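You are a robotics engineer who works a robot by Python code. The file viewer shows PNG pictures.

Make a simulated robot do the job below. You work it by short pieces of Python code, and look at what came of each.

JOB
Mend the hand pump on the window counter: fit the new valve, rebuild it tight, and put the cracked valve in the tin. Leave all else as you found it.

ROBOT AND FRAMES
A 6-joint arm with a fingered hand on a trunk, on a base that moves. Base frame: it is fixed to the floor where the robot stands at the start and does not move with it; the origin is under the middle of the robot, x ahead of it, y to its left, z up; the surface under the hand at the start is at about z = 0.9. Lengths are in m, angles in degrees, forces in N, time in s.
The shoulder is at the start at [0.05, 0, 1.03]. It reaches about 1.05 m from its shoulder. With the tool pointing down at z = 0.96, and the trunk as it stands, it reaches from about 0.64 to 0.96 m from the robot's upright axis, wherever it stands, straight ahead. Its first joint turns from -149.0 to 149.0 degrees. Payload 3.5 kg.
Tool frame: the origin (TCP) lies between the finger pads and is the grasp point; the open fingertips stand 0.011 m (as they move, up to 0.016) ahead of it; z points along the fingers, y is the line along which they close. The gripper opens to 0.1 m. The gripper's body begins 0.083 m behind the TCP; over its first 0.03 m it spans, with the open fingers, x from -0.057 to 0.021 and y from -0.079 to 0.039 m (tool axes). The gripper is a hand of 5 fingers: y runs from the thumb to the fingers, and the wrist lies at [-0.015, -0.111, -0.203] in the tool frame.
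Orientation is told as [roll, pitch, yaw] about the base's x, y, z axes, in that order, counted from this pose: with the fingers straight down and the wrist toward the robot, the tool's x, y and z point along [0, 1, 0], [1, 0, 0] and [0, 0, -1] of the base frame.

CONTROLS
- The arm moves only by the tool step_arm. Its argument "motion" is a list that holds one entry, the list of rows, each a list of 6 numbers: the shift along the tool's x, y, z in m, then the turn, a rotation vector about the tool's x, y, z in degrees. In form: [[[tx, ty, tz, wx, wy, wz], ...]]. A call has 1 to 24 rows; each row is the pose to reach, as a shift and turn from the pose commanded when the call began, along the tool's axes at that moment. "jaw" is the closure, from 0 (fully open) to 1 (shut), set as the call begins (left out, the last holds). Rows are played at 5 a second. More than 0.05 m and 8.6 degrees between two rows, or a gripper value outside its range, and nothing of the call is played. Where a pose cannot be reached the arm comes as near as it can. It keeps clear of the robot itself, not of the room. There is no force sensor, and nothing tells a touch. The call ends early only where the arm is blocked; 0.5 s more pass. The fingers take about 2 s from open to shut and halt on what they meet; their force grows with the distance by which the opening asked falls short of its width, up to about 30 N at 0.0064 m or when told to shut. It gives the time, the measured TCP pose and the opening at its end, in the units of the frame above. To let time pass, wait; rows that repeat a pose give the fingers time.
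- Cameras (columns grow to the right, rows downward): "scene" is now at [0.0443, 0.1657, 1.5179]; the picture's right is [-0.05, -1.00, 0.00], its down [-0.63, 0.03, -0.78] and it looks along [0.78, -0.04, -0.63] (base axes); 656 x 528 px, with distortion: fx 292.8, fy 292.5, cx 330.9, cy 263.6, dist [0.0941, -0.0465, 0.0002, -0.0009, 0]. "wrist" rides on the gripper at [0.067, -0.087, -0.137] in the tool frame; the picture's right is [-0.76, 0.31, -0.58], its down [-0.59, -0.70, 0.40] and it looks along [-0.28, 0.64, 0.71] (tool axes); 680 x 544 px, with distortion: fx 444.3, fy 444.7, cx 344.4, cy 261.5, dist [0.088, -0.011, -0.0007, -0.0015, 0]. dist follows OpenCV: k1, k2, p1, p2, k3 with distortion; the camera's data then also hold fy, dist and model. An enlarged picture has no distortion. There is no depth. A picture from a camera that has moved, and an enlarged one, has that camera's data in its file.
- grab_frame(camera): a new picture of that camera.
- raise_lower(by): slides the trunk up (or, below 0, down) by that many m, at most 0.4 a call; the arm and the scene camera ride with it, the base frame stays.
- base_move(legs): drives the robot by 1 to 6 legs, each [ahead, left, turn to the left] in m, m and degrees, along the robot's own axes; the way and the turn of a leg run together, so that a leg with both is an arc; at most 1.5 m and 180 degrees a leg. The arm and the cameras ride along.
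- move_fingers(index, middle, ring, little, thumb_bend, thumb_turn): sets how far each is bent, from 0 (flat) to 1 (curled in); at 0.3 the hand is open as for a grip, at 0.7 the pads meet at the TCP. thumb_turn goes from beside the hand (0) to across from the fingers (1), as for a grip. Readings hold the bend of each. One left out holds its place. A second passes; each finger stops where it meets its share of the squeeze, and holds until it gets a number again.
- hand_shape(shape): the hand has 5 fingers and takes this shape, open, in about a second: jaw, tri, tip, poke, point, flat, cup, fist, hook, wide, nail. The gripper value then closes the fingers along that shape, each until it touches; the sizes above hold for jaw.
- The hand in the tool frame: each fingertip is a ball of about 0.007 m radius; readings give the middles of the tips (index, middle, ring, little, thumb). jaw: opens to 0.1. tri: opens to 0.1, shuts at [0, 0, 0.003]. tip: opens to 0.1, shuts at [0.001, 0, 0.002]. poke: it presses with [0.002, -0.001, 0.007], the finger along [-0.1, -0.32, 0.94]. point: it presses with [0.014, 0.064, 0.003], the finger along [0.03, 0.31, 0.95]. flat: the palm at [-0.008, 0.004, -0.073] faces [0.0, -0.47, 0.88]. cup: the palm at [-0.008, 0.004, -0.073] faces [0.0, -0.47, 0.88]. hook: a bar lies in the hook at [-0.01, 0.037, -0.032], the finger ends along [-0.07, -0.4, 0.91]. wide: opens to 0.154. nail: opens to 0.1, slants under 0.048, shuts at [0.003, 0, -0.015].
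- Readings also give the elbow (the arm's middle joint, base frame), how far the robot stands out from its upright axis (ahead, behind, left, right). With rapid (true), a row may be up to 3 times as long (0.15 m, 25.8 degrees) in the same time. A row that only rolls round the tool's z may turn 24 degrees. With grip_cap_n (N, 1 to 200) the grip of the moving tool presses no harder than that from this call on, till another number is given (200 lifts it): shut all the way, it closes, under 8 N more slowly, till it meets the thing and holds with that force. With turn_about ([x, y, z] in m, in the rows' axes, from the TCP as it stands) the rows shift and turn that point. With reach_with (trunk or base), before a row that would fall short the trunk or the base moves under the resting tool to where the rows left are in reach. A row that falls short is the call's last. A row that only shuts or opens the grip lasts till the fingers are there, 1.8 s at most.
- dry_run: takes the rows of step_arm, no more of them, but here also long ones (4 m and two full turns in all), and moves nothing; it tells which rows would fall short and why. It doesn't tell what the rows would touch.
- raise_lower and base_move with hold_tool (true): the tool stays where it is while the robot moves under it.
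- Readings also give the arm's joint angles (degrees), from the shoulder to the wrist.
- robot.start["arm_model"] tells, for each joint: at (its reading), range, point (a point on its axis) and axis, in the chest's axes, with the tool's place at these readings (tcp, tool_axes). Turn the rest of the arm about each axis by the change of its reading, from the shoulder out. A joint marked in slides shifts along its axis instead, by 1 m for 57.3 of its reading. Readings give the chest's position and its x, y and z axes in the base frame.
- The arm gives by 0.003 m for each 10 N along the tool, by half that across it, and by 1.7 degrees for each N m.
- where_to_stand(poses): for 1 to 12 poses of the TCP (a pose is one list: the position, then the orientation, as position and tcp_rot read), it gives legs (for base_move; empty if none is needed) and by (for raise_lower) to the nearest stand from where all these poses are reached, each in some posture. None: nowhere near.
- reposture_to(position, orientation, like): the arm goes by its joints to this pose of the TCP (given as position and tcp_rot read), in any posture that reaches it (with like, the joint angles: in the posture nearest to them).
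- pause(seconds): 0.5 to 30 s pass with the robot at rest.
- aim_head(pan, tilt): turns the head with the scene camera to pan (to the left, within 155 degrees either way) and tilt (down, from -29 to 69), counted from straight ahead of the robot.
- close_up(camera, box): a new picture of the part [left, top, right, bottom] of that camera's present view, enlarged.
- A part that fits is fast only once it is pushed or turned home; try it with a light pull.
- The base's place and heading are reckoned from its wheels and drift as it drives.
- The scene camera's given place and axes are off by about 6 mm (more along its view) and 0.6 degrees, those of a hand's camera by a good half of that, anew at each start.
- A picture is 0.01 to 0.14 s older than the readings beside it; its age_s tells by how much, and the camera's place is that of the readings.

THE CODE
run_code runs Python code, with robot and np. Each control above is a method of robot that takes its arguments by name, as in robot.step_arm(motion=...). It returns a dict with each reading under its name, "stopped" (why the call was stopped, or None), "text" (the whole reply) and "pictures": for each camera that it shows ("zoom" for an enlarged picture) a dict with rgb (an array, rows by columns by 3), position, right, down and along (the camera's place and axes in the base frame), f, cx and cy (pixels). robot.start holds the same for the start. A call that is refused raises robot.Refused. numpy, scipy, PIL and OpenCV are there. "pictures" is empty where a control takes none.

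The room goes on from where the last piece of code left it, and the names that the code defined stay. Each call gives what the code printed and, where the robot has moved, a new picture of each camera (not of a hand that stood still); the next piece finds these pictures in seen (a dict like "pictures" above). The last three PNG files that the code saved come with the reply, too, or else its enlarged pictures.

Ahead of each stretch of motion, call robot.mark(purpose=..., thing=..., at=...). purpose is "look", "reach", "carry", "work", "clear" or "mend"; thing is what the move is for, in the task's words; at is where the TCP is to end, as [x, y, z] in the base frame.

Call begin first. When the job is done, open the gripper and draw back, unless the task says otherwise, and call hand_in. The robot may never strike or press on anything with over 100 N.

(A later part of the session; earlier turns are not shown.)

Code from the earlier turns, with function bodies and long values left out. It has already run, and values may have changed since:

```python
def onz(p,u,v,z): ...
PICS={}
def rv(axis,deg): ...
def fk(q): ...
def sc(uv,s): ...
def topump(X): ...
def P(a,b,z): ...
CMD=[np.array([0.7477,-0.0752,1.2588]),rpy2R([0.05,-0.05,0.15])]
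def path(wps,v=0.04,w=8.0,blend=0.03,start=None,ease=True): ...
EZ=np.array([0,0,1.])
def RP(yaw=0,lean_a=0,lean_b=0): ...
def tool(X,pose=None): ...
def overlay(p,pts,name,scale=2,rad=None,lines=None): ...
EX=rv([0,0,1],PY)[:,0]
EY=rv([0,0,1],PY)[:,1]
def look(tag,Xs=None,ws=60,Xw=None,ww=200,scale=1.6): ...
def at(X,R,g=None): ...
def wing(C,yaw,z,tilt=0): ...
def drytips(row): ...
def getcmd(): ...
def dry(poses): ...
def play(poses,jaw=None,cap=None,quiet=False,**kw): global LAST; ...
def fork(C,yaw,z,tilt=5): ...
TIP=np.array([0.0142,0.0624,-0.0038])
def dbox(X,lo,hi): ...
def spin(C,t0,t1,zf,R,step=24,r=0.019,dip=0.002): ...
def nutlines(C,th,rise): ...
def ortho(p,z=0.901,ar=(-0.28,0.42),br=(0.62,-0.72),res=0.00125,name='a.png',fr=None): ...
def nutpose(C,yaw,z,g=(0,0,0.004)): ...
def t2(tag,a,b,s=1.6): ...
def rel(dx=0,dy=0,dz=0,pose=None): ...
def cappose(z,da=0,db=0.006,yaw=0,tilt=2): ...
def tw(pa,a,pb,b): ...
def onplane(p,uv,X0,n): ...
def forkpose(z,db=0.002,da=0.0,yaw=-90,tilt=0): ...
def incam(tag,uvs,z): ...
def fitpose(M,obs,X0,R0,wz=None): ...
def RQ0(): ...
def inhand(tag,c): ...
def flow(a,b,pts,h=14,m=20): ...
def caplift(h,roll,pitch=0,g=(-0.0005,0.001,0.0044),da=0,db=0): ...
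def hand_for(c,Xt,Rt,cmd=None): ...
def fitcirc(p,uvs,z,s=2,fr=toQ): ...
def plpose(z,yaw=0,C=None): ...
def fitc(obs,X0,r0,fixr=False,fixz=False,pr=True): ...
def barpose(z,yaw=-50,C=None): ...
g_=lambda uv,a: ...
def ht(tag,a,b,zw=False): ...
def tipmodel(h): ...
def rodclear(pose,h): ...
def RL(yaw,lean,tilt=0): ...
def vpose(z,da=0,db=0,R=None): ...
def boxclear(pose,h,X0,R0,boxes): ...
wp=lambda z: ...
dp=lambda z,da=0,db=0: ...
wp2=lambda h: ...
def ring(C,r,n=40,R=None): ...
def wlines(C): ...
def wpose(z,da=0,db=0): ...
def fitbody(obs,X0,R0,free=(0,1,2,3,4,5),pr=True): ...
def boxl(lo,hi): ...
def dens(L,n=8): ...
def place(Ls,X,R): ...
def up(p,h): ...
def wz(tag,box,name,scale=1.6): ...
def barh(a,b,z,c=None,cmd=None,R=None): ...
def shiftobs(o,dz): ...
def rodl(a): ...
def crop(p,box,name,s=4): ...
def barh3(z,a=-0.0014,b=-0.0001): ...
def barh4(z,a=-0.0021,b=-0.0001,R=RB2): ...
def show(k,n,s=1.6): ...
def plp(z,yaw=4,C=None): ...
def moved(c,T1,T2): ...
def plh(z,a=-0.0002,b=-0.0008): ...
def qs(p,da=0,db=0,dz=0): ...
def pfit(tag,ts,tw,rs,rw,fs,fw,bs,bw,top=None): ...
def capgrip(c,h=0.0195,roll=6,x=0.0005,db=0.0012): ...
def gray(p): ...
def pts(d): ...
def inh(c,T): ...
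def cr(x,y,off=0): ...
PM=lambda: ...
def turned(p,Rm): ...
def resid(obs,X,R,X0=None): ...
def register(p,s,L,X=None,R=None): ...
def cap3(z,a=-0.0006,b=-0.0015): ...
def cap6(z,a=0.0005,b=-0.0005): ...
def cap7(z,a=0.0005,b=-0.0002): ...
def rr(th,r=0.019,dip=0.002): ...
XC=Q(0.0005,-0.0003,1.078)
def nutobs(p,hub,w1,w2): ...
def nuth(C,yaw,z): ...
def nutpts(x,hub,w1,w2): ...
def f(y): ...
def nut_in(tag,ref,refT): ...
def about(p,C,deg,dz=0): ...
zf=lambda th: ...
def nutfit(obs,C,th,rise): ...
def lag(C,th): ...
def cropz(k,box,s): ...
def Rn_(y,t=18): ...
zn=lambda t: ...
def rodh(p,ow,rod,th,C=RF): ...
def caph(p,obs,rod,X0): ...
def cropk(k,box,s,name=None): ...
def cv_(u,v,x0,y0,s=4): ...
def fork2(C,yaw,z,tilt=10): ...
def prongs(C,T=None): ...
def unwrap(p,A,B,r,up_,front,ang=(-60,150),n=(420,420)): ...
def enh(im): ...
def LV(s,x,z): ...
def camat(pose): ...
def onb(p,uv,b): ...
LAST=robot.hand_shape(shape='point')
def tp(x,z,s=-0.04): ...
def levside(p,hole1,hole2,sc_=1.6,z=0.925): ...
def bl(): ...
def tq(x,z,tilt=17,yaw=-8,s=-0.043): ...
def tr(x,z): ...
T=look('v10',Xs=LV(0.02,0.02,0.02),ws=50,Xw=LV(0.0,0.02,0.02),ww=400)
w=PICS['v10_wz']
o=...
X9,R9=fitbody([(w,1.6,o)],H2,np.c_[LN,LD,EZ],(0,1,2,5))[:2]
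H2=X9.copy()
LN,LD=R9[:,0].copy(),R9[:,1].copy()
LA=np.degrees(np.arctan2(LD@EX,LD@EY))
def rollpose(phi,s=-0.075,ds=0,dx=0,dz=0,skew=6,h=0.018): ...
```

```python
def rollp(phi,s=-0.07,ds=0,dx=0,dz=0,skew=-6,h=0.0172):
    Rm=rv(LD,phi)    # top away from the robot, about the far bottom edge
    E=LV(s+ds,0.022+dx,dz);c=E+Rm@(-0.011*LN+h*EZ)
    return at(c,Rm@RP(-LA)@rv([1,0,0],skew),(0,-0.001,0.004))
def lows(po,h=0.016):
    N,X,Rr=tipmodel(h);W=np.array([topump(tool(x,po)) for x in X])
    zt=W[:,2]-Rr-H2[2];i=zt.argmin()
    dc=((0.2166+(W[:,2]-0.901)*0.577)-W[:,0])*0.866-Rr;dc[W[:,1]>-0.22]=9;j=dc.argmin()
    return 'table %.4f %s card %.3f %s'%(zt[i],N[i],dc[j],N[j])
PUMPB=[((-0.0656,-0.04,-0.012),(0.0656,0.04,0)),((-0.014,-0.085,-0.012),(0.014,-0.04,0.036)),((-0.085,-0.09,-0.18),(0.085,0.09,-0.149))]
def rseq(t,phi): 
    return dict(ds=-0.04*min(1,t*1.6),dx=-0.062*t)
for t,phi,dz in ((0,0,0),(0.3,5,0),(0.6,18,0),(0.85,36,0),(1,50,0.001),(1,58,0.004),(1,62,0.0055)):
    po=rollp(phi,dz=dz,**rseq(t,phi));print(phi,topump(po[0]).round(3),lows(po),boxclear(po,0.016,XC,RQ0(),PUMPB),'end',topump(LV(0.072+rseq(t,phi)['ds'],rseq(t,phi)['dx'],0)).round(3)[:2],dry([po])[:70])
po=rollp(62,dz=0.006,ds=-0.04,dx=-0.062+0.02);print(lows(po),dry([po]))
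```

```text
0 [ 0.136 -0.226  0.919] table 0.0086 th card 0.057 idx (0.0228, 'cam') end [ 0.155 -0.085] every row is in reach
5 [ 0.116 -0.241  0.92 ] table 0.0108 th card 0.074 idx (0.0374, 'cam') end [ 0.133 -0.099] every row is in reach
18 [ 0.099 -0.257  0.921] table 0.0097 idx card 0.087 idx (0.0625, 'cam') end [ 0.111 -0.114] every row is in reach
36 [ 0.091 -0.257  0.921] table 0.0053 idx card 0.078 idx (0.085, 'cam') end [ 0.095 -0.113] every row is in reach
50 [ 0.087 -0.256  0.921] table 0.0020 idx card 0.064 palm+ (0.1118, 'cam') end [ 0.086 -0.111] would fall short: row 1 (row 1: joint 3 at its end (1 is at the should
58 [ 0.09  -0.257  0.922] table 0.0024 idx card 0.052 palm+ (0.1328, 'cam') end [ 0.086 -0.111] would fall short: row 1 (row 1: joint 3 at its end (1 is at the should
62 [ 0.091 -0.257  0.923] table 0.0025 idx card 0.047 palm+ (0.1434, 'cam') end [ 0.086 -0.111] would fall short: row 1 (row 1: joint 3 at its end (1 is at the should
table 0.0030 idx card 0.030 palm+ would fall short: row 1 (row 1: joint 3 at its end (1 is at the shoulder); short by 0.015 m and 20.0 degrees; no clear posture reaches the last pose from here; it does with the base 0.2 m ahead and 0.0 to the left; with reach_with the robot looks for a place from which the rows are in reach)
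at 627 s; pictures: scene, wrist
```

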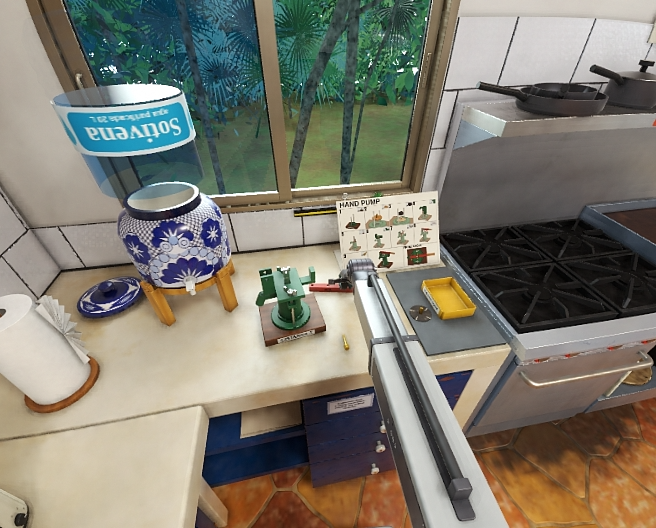

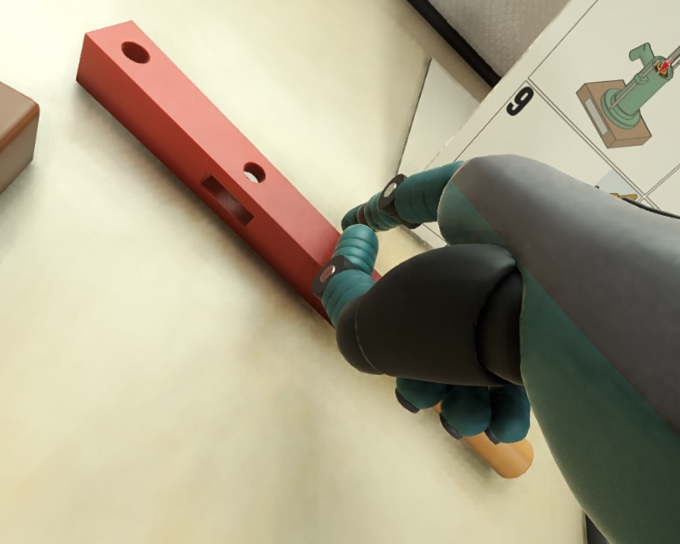

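```python
for dx,ds in ((-0.11,-0.055),(-0.13,-0.062),(-0.15,-0.07),(-0.165,-0.075)):
    for phi in (56,62):
        a=dry([rollp(phi,dz=0.005,ds=ds,dx=dx)]);b=dry([rollp(phi,dz=0.005,ds=ds,dx=dx+0.018)])
        print(dx,phi,topump(LV(0.072+ds,dx,0)).round(3)[:2],topump(LV(-0.181+ds,dx+0.001,0)).round(3)[:2],a[:20],'|',b[:120])
```

```text
-0.11 56 [ 0.036 -0.115] [-0.017 -0.362] every row is in reac | every row is in reach
-0.11 62 [ 0.036 -0.115] [-0.017 -0.362] would fall short: ro | would fall short: row 1 (row 1: joint 3 at its end (1 is at the shoulder); short by 0.009 m and 9.0 degrees; no clear po
-0.13 56 [ 0.015 -0.118] [-0.038 -0.365] every row is in reac | every row is in reach
-0.13 62 [ 0.015 -0.118] [-0.038 -0.365] every row is in reac | would fall short: row 1 (row 1: joint 3 at its end (1 is at the shoulder); short by 0.003 m and 3.0 degrees; no clear po
-0.15 56 [-0.006 -0.121] [-0.059 -0.369] every row is in reac | every row is in reach
-0.15 62 [-0.006 -0.121] [-0.059 -0.369] every row is in reac | every row is in reach
-0.165 56 [-0.022 -0.123] [-0.075 -0.37 ] every row is in reac | every row is in reach
-0.165 62 [-0.022 -0.123] [-0.075 -0.37 ] every row is in reac | every row is in reach
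at 627 s; pictures: scene, wrist
```

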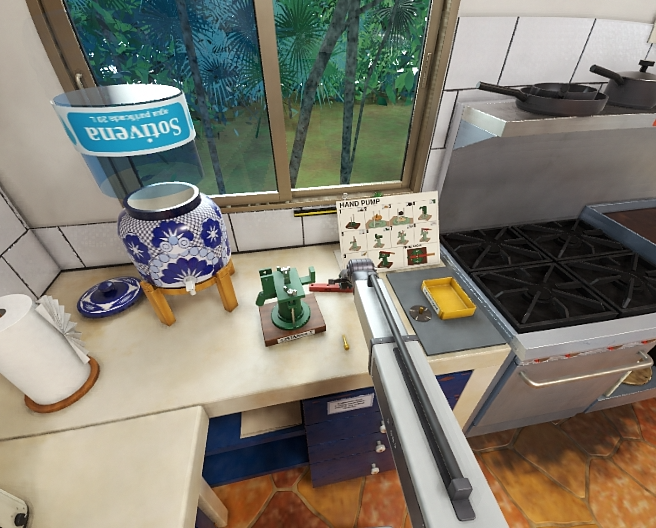

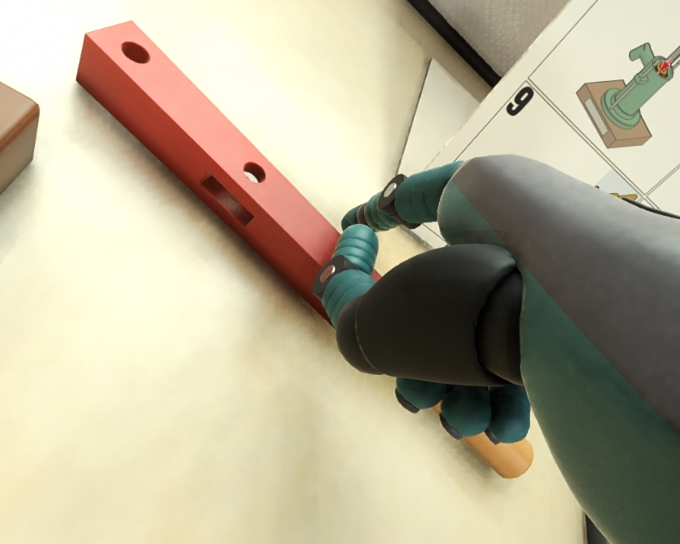

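```python
s=PICS['t27_s'];print('mat edge',topump(onz(s,387.5,273,0.912)).round(3),topump(onz(s,427,355,0.912)).round(3))
def rs(t):
    u=t*t*(3-2*t);return dict(ds=-0.076*min(1,u*1.5),dx=-0.14*u)
ROLL=[]
for t in np.linspace(0,1,17)[1:]:
    phi=59*t**1.25;dz=max(0,(phi-46)/13*0.0042);ROLL.append(rollp(phi,dz=dz,**rs(t)))
    if int(round(t*16))%3==1: print(round(phi),lows(ROLL[-1]),boxclear(ROLL[-1],0.016,XC,RQ0(),PUMPB),'end',topump(LV(0.072+rs(t)['ds'],rs(t)['dx'],0)).round(3)[:2])
g=rollp(0)
robot.mark(purpose='mend',thing='lever',at=[float(x) for x in g[0]])
play(path([up(CMD,0.022),up(g,0.045)],v=0.02,blend=0.01),quiet=True)
LAST=robot.hand_shape(shape='tri');print(LAST['clock'],LAST['bend'],LAST['fingertips'])
r=play(path([up(g,0.0)],v=0.011),jaw=0.56,cap=25);print(r['bend'],r['fingertips'])
T=look('v11',Xw=LV(-0.03,0.01,0.02),ww=400)
for t in r['fingertips'][:2]+r['fingertips'][4:]: print((R9.T@(T[0]+T[1]@np.array(t)-H2)+[0.011,0,0]).round(4))
```

```text
mat edge [ 0.192 -0.41   0.912] [-0.193 -0.401  0.912]
2 table 0.0095 th card 0.058 idx (0.0242, 'cam') end [ 0.154 -0.086]
10 table 0.0111 idx card 0.075 idx (0.0404, 'cam') end [ 0.13  -0.097]
21 table 0.0091 idx card 0.103 idx (0.0665, 'cam') end [ 0.09  -0.118]
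33 table 0.0062 idx card 0.126 idx (0.0944, 'cam') end [ 0.046 -0.139]
46 table 0.0025 idx card 0.132 idx (0.0983, 'cam') end [ 0.015 -0.132]
59 table 0.0022 idx card 0.124 palm+ (0.1096, 'cam') end [ 0.002 -0.129]
629.3 [0.3, 0.31, 0.95, 0.97, 0.3, 0.96] [[0.0094, 0.0557, -0.0002], [-0.0091, 0.0547, 0.0032], [-0.0244, -0.0174, -0.042], [-0.0334, -0.0163, -0.0505], [0.0016, -0.0546, 0.0039]]
t 631.0 pump [ 0.1352 -0.2251  0.9185] rpy [0.1, -6.1, -5.4] err mm(pump axes) [-1.2  0.7 -0.8] rot err [ 0.1 -0.1  0. ] gap 0.044 stopped None
[0.54, 0.54, 0.94, 0.96, 0.52, 1.0] [[0.0086, 0.0281, 0.0051], [-0.0086, 0.0279, 0.0031], [-0.0242, -0.0172, -0.0407], [-0.0328, -0.0168, -0.0495], [-0.0004, -0.0298, 0.003]]
est-cmd mm [-1.  -0.4 -0.2] deg [ 0.01 -0.07  0.06] scene cam [0.0736 0.2771 1.6872]
[ 0.0391 -0.062   0.019 ]
[ 0.0387 -0.0792  0.0209]
[-0.0186 -0.0711  0.0149]
at 631 s; pictures: scene, wrist, b.png
```

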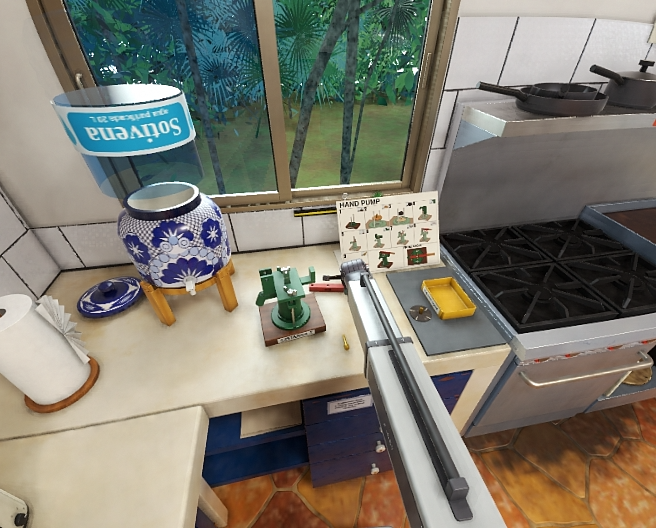

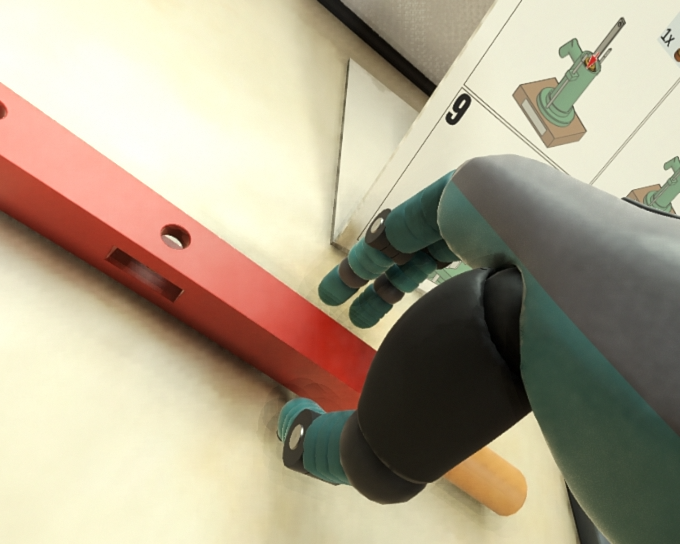

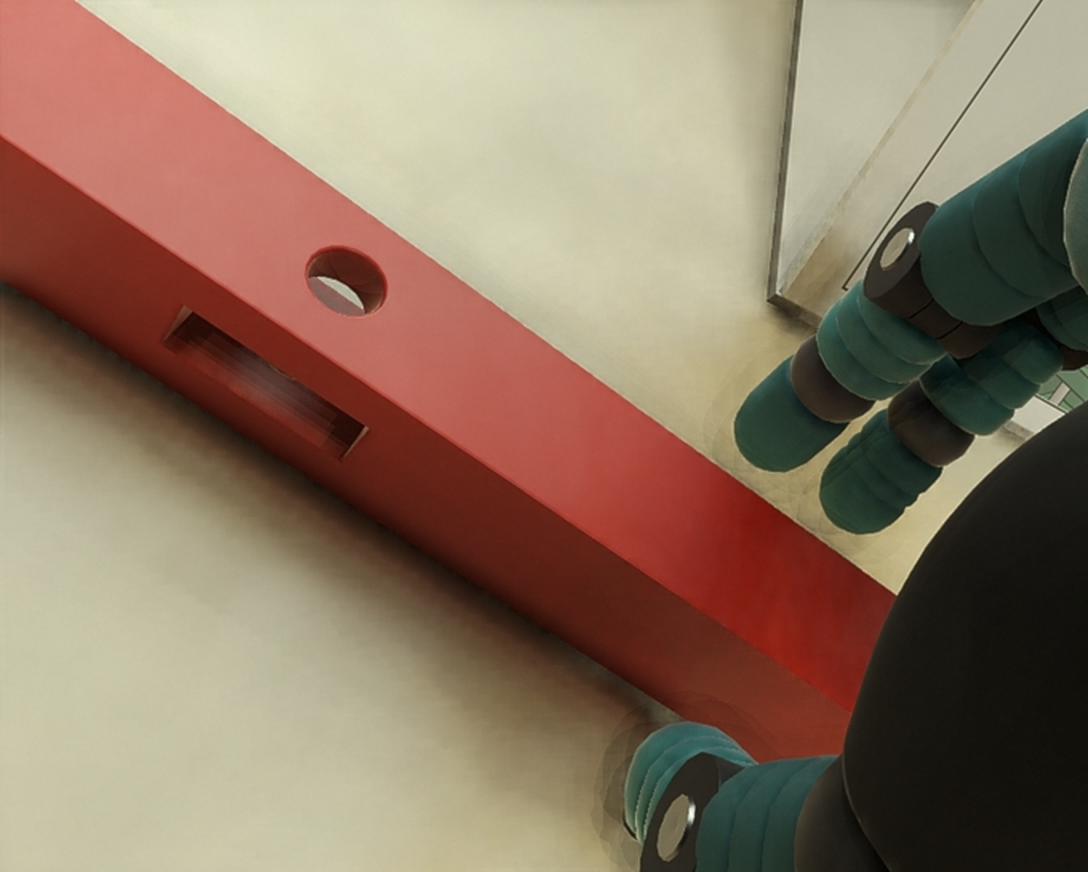

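```python
g2=up(g,-0.0008)
r=play([g2]*7,jaw=1.0,cap=22);print(r['bend'],r['fingertips'])
T=look('v12',Xw=LV(-0.03,0.01,0.02),ww=400)
for t in r['fingertips'][:2]+r['fingertips'][4:]: print((R9.T@(T[0]+T[1]@np.array(t)-H2)+[0.011,0,0]).round(4))
overlay(PICS['v12_wz'],[],'b.png',1.6,lines=[np.array([LV(0.03,x,z),LV(-0.0995,x,z)]) for x,z in ((0,0),(0,0.024),(0.022,0.024))])
```

```text
t 633.9 pump [ 0.1352 -0.2259  0.9181] rpy [-0.1, -6.0, -5.3] err mm(pump axes) [-1.2 -0.1 -0.4] rot err [-0.1  0.   0.1] gap 0.0139 stopped None
[0.66, 0.66, 1.0, 1.0, 0.61, 1.0] [[0.008, 0.0119, 0.0034], [-0.0087, 0.0137, 0.0032], [-0.0232, -0.0202, -0.051], [-0.0312, -0.0184, -0.0599], [0.0011, -0.0182, 0.0019]]
est-cmd mm [-1.1  0.1 -0.5] deg [-0.04  0.04  0.17] scene cam [0.0736 0.2772 1.6872]
[ 0.0227 -0.0621  0.0179]
[ 0.0245 -0.0788  0.0183]
[-0.0074 -0.0691  0.0162]
at 634 s; pictures: scene, wrist, b.png
```

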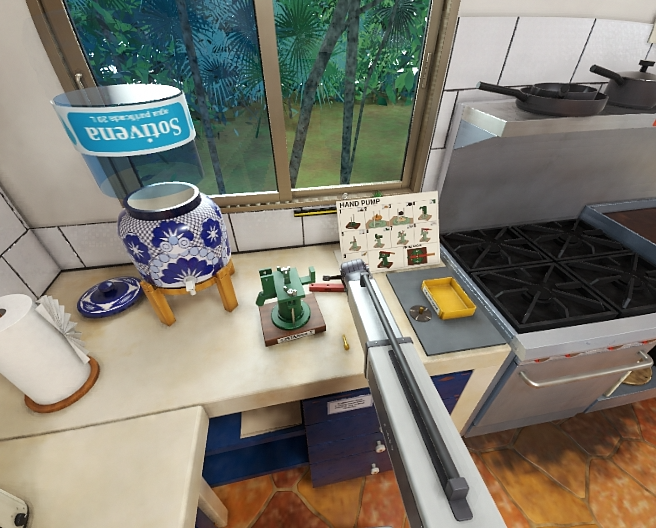

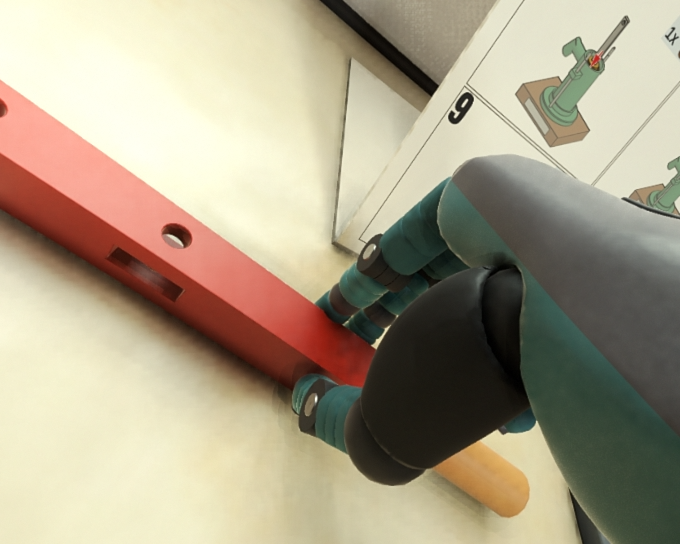

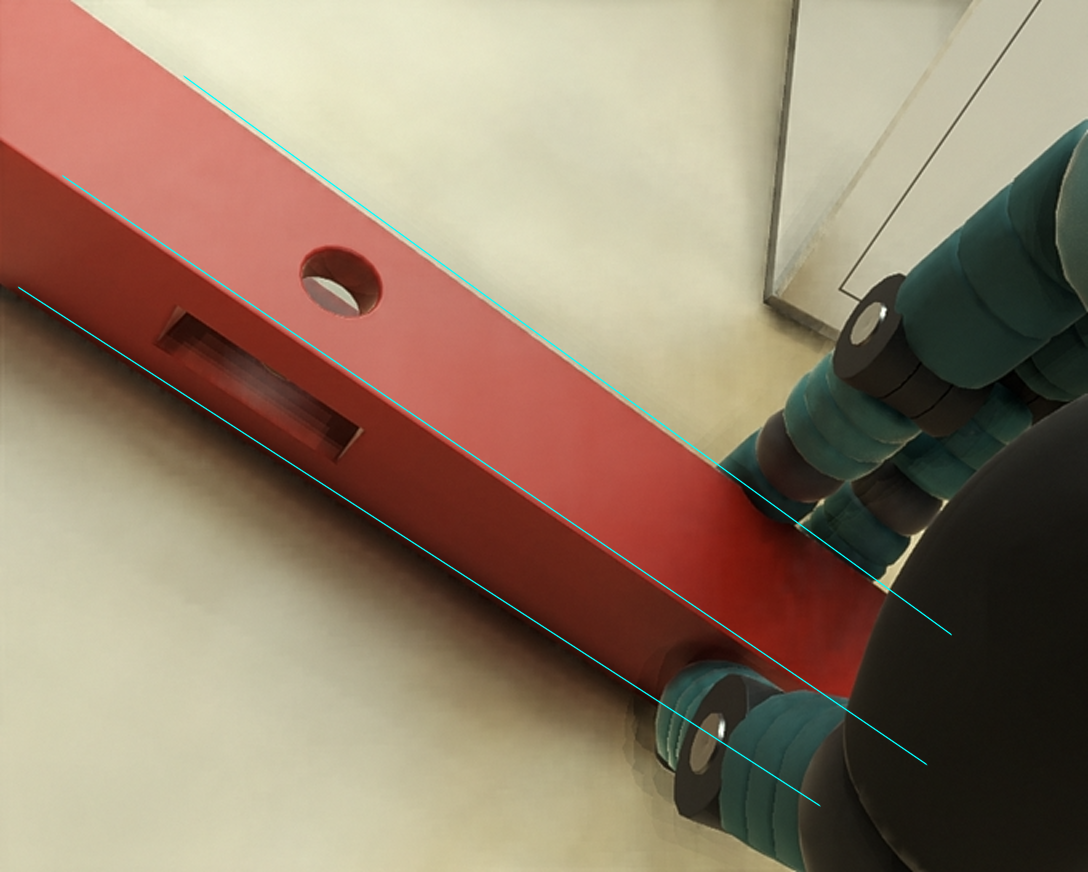

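```python
ROLL=[up(p_,-0.0008*max(0,1-i/10)) for i,p_ in enumerate(ROLL)]
robot.mark(purpose='work',thing='lever',at=[float(x) for x in ROLL[-1][0]])
print(dry(ROLL))
r=play(ROLL[:10]);print(r['fingertips'])
T=look('v13',Xs=tool((0.04,0,0)),ws=70,Xw=tool((0.03,0,0)),ww=480)
```

```text
every row is in reach
t 636.3 pump [ 0.0395 -0.2832  0.9215] rpy [-0.2, 26.7, -5.8] err mm(pump axes) [-0.1 -0.6  0.1] rot err [-0.2 -0.1 -0.3] gap 0.013 stopped None
[[0.007, 0.0135, 0.003], [-0.0099, 0.0123, 0.0043], [-0.0225, -0.0188, -0.0563], [-0.0314, -0.0174, -0.0633], [-0.0018, -0.0179, 0.0026]]
est-cmd mm [ 0.4 -0.7 -0.4] deg [-0.15 -0.05 -0.26] scene cam [0.0742 0.2767 1.6872]
at 636 s; pictures: scene, wrist, a.png, b.png
```

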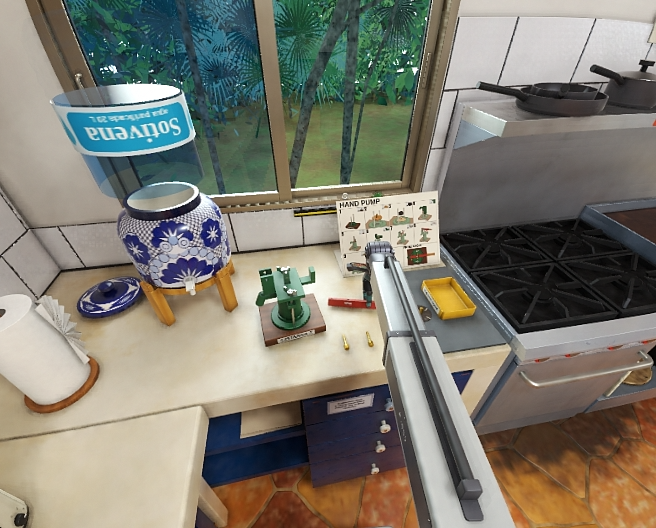

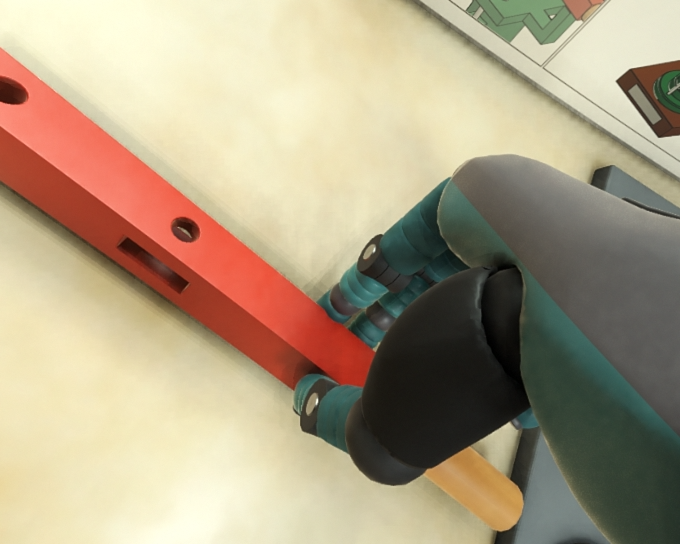

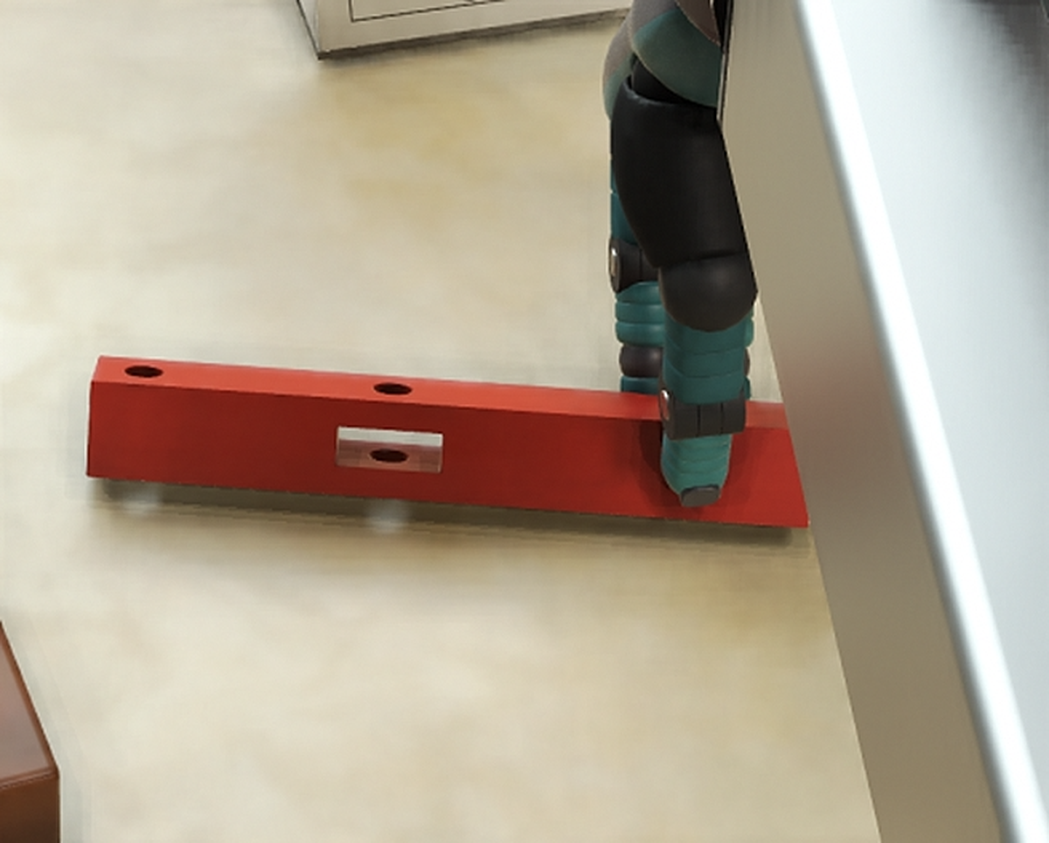

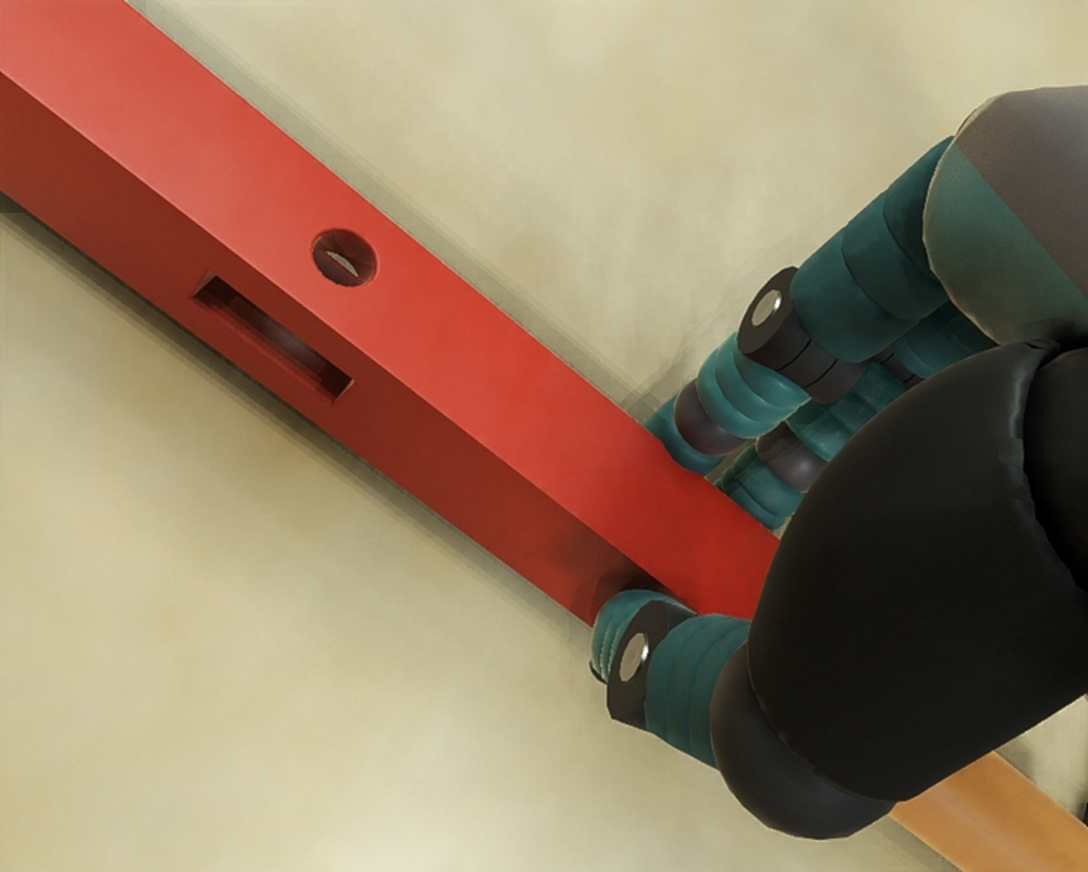

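```python
w=PICS['v13_wz'];s=PICS['v13_sz']
def levobs_side(top_far,top_near,bot_near): 
    return [('l',(0.011,0.072,0.024),(0.011,-0.1,0.024),top_far),('l',(-0.011,0.072,0.024),(-0.011,-0.1,0.024),top_near),('l',(-0.011,0.072,0),(-0.011,-0.1,0),bot_near)]
ow=[('p',(0,0,0.024),(344,258))]+levobs_side([(128,0),(645,425)],[(0,71),(640,578)],[(0,192),(590,622)])
os_=[('p',(0,0,0.024),(392,388)),('p',(0,0.06,0.024),(143,371)),('p',(-0.011,0.072,0.024),(92,381)),('p',(-0.011,0.072,0),(86,476)),('p',(0.011,0.072,0.024),(100,356))]
X13,R13=fitbody([(w,1.6,ow),(s,1.6,os_)],LV(-0.076,-0.08,0),rv(LD,30)@R9,(0,1,2,3,4,5))[:2]
print('roll',np.degrees(np.arcsin(-R13[2,0])),'pitch',np.degrees(np.arcsin(R13[2,1])),'yaw',np.degrees(np.arctan2(R13[:,1]@EX,R13[:,1]@EY)))
for n,x in (('pivot end foot',(0.011,0.072,0)),('red end foot',(0.011,-0.0995,0)),('handle end',(0,-0.181,0.012))): print(n,topump(X13+R13@np.array(x)).round(4))
T=w['T']
for t in LAST['fingertips'][:2]+LAST['fingertips'][4:]: print((R13.T@(T[0]+T[1]@np.array(t)-X13)+[0.011,0,0]).round(4))
```

```text
Q [-0.0012 -0.2064  0.905 ] P [ 0.0496 -0.2123  0.905 ] rot about a,b,z (Q) [  5.88  27.64 -23.58] res mm max/rms 1.0 0.41
roll 28.05707136095182 pitch -0.011339654734382365 yaw 16.11610295695234
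pivot end foot [ 0.0789 -0.1458  0.8998]
red end foot [ 0.0313 -0.3106  0.8999]
handle end [ 0.0047 -0.3878  0.9156]
[ 0.0259 -0.0631  0.0162]
[ 0.0256 -0.0801  0.0154]
[-0.005  -0.0736  0.0161]
at 636 s; pictures: none, as the robot has not moved
```

```python
def rs2(t): 
    u=t*t*(3-2*t);return dict(ds=-0.076,dx=-0.14*u-0.008*(t-0.625)/0.375)
R2=[]
for t in np.linspace(0.625,1,8)[1:]:
    phi=59*t**1.25+3*(t-0.625)/0.375;R2.append(rollp(phi,dz=max(0,(phi-46)/13*0.0042),**rs2(t)))
print(dry(R2),lows(R2[-1]))
robot.mark(purpose='work',thing='lever',at=[float(x) for x in R2[-1][0]])
r=play(R2);print(r['fingertips'],r['joint angles'])
T=look('v14',Xs=tool((0.05,0,0)),ws=70,Xw=tool((0.03,0,0)),ww=480)
```

```text
every row is in reach table 0.0021 idx card 0.126 palm+
t 638.0 pump [-0.0011 -0.2736  0.9224] rpy [-0.5, 55.8, -5.7] err mm(pump axes) [-0.5  0.2  0.1] rot err [-0.3 -0.2  0.1] gap 0.0133 stopped None
[[0.0085, 0.0135, 0.0029], [-0.0065, 0.013, 0.0044], [-0.0225, -0.0188, -0.0563], [-0.0314, -0.0174, -0.0633], [-0.0023, -0.0183, 0.0023]] [1.9, 84.9, 0.0, 17.7, 0.9, -103.8, 3.6]
est-cmd mm [-0.4 -0.2  0.9] deg [-0.26 -0.1   0.07] scene cam [0.0744 0.2768 1.6873]
at 638 s; pictures: scene, wrist, a.png, b.png
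```

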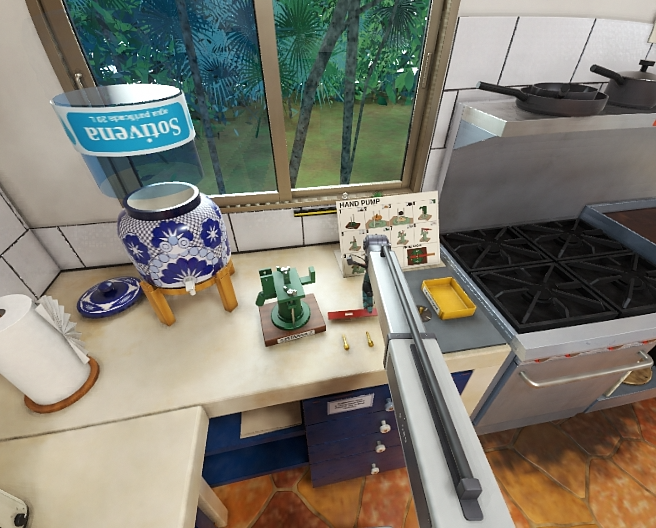

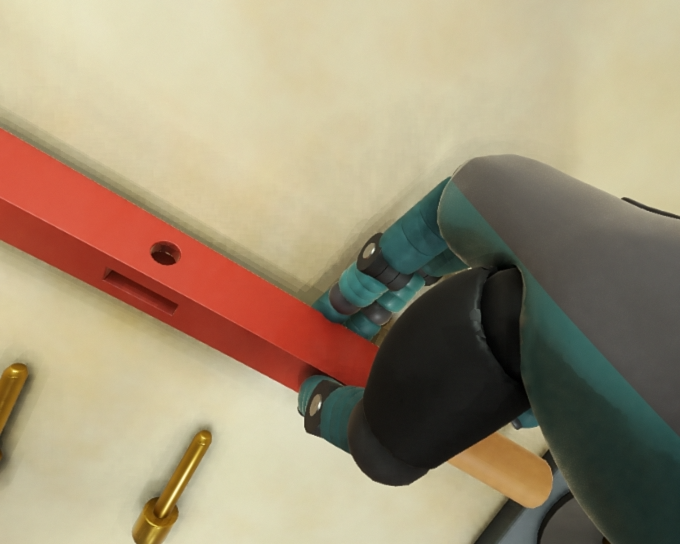

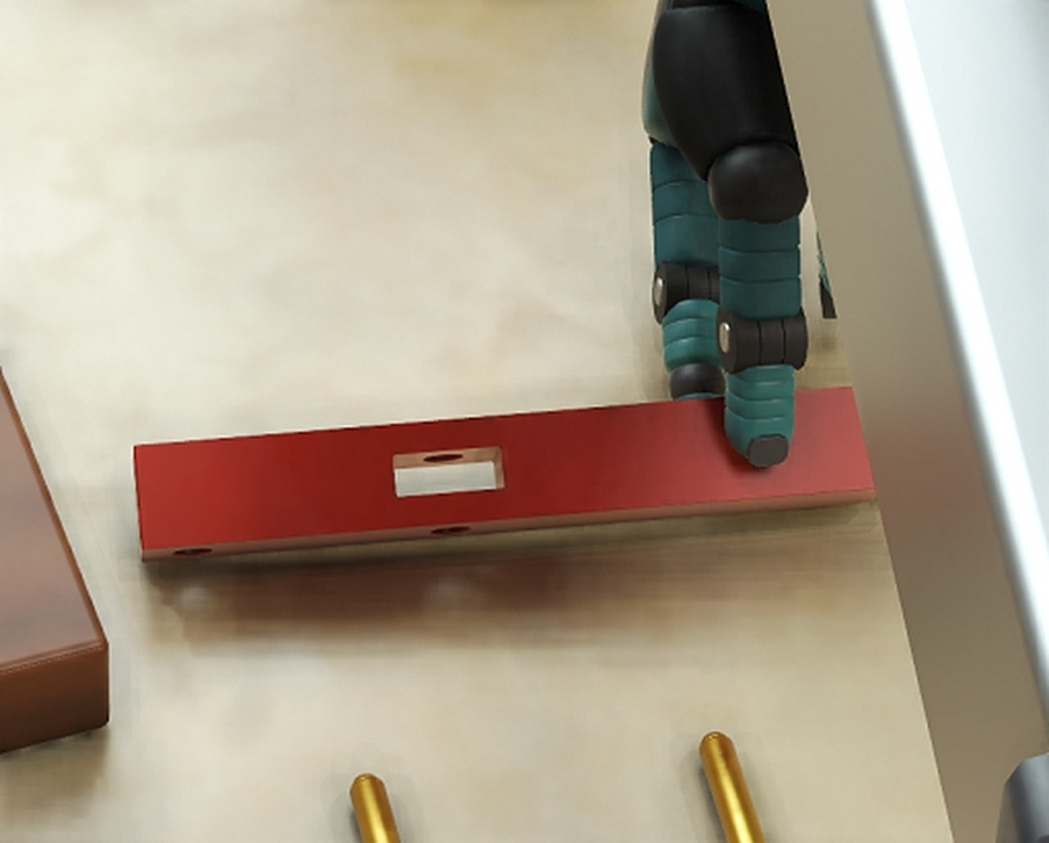

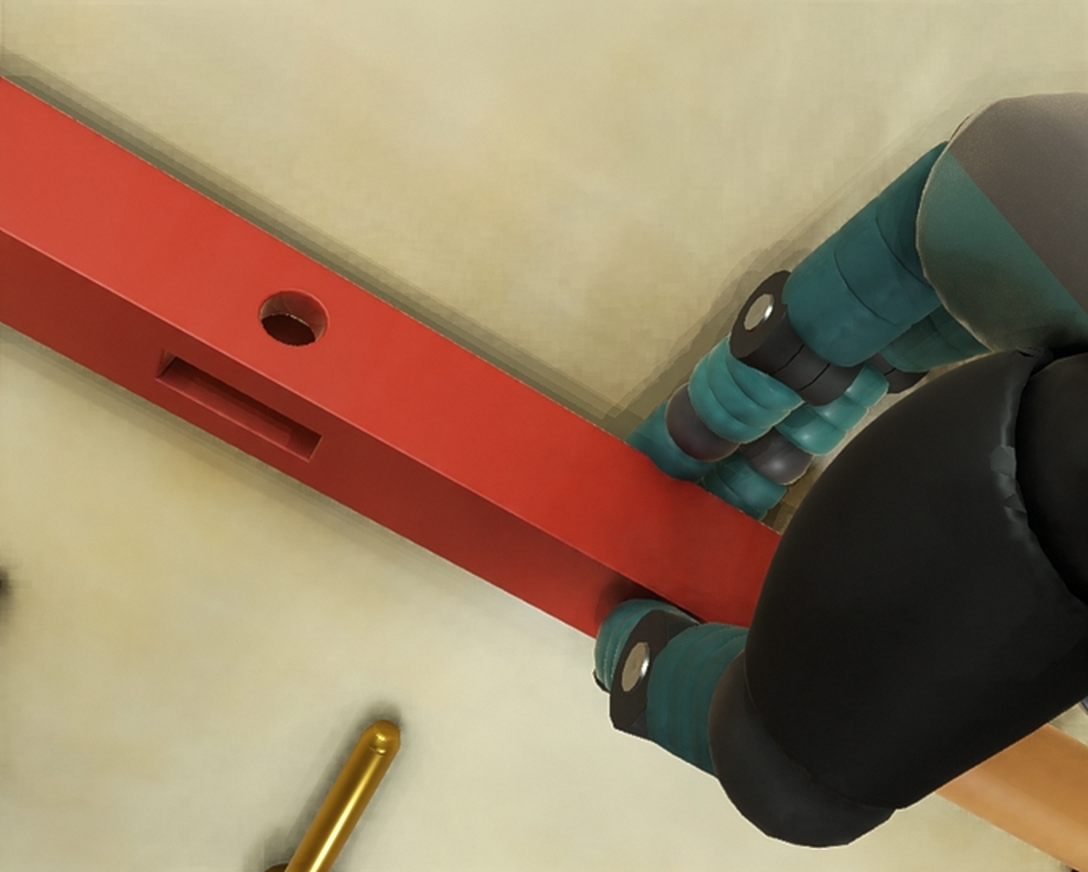

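```python
import inspect
print([k for k in PICS if k.startswith('v14')])
show('v14_sz','a.png'); show('v14_w','b.png')
print(topump(CMD[0]))
for dx in [-0.148,-0.14,-0.13,-0.125]:
    for dz in [0.0052,0.008,0.015]:
        po=rollp(62,dz=dz,ds=-0.076,dx=dx)
        print(dx,dz,topump(po[0]).round(4),lows(po,0.022),dry([po])[:80])
```

```text
['v14_s', 'v14_w', 'v14_sz', 'v14_wz']
[-0.0006 -0.2738  0.9223]
-0.148 0.0052 [-0.0006 -0.2738  0.9224] table -0.0028 idx card 0.126 palm+ every row is in reach
-0.148 0.008 [-0.0006 -0.2738  0.9252] table -0.0000 idx card 0.128 palm+ every row is in reach
-0.148 0.015 [-0.0006 -0.2738  0.9322] table 0.0070 idx card 0.131 palm+ every row is in reach
-0.14 0.0052 [ 0.0072 -0.2755  0.9224] table -0.0028 idx card 0.120 palm+ every row is in reach
-0.14 0.008 [ 0.0072 -0.2755  0.9252] table -0.0000 idx card 0.121 palm+ every row is in reach
-0.14 0.015 [ 0.0072 -0.2755  0.9322] table 0.0070 idx card 0.124 palm+ every row is in reach
-0.13 0.0052 [ 0.017  -0.2776  0.9224] table -0.0028 idx card 0.111 palm+ every row is in reach
-0.13 0.008 [ 0.017  -0.2776  0.9252] table -0.0000 idx card 0.113 palm+ every row is in reach
-0.13 0.015 [ 0.017  -0.2776  0.9322] table 0.0070 idx card 0.116 palm+ every row is in reach
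-0.125 0.0052 [ 0.0219 -0.2787  0.9224] table -0.0028 idx card 0.107 palm+ every row is in reach
-0.125 0.008 [ 0.0219 -0.2787  0.9252] table -0.0000 idx card 0.108 palm+ every row is in reach
-0.125 0.015 [ 0.0219 -0.2787  0.9322] table 0.0070 idx card 0.112 palm+ every row is in reach
at 638 s; pictures: scene, wrist, a.png, b.png
```

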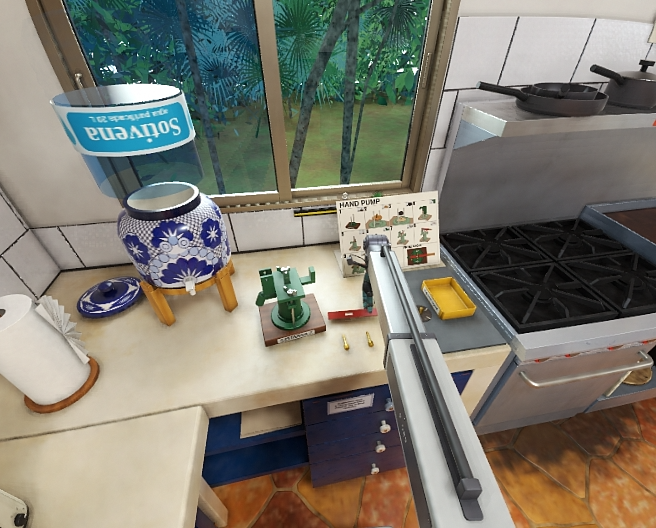

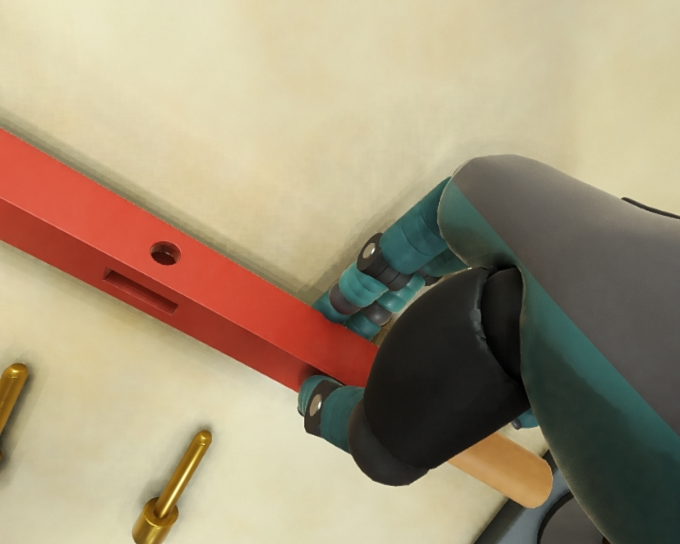

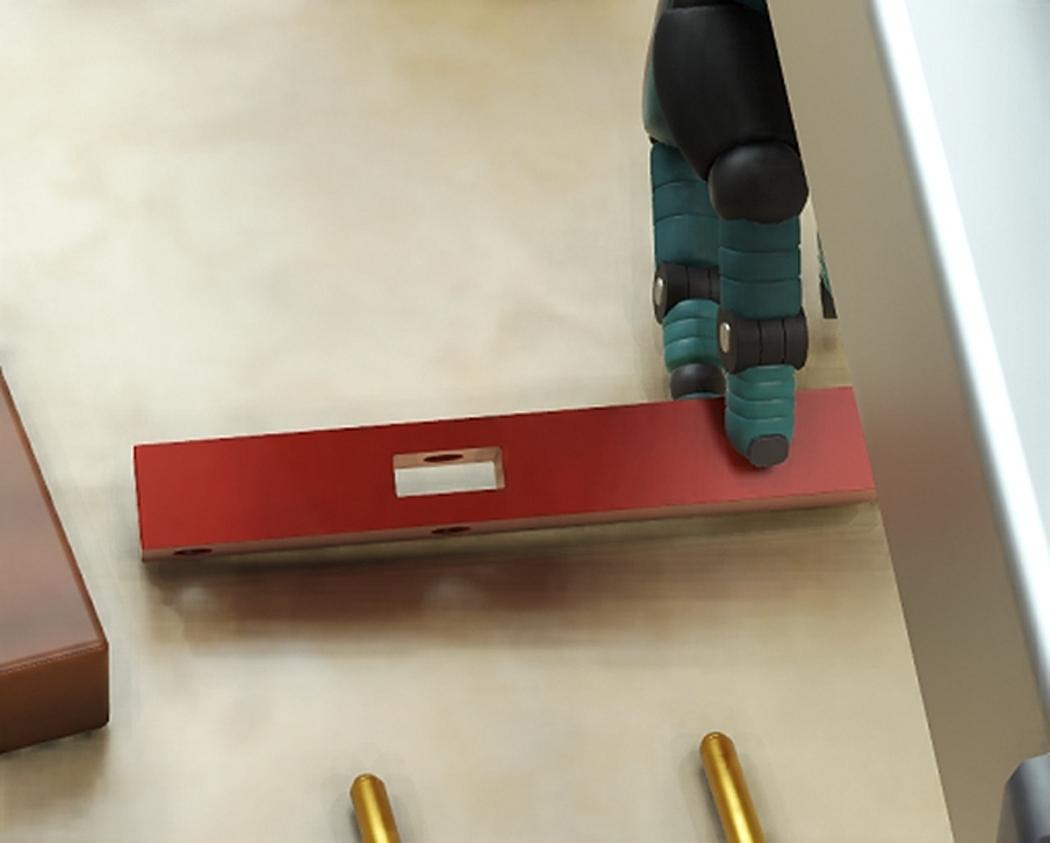

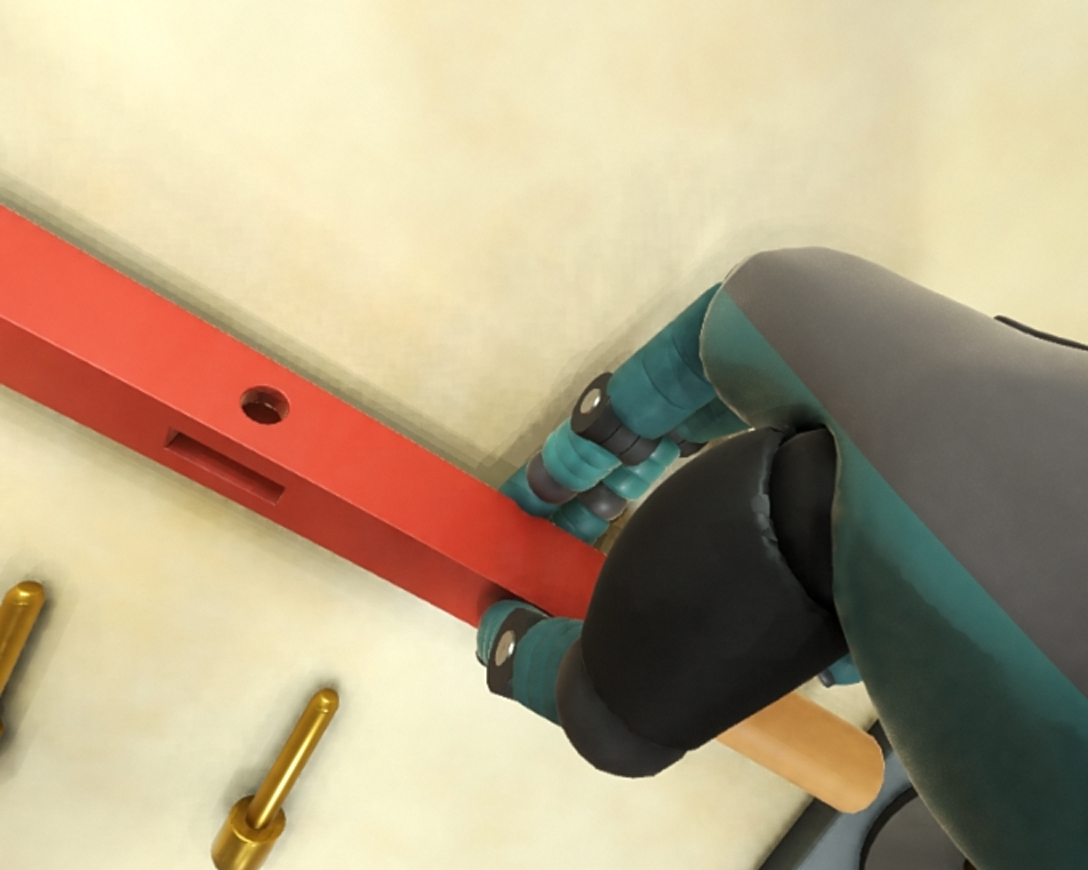

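```python
p0=(CMD[0].copy(),CMD[1].copy())
ty=CMD[1][:,1]
p1=(p0[0]-0.006*ty,p0[1])
p2=(p1[0]+0.022*LN,p0[1])
print(topump(p1[0]),topump(p2[0]),dry([p1,p2]))
robot.mark(purpose='mend',thing='lever',at=p2[0].tolist())
rows=[(p0[0]-0.002*ty,p0[1]),(p0[0]-0.005*ty,p0[1]),p1]+path([p2],v=0.004,start=p1)
play(rows,jaw=0.68)
T=look('v15',Xs=P(0,-0.24,0.91),ws=45)
```

```text
[-0.0039 -0.2731  0.9273] [ 0.0176 -0.2777  0.9273] every row is in reach
t 640.4 pump [ 0.016  -0.2784  0.9281] rpy [-0.5, 56.0, -5.6] err mm(pump axes) [-1.6 -0.7  0.8] rot err [-0.3  0.   0.2] gap 0.0337 stopped None
est-cmd mm [-1.2 -1.   1.2] deg [-0.22  0.02  0.22] scene cam [0.0735 0.2768 1.6872]
at 640 s; pictures: scene, wrist, a.png
```

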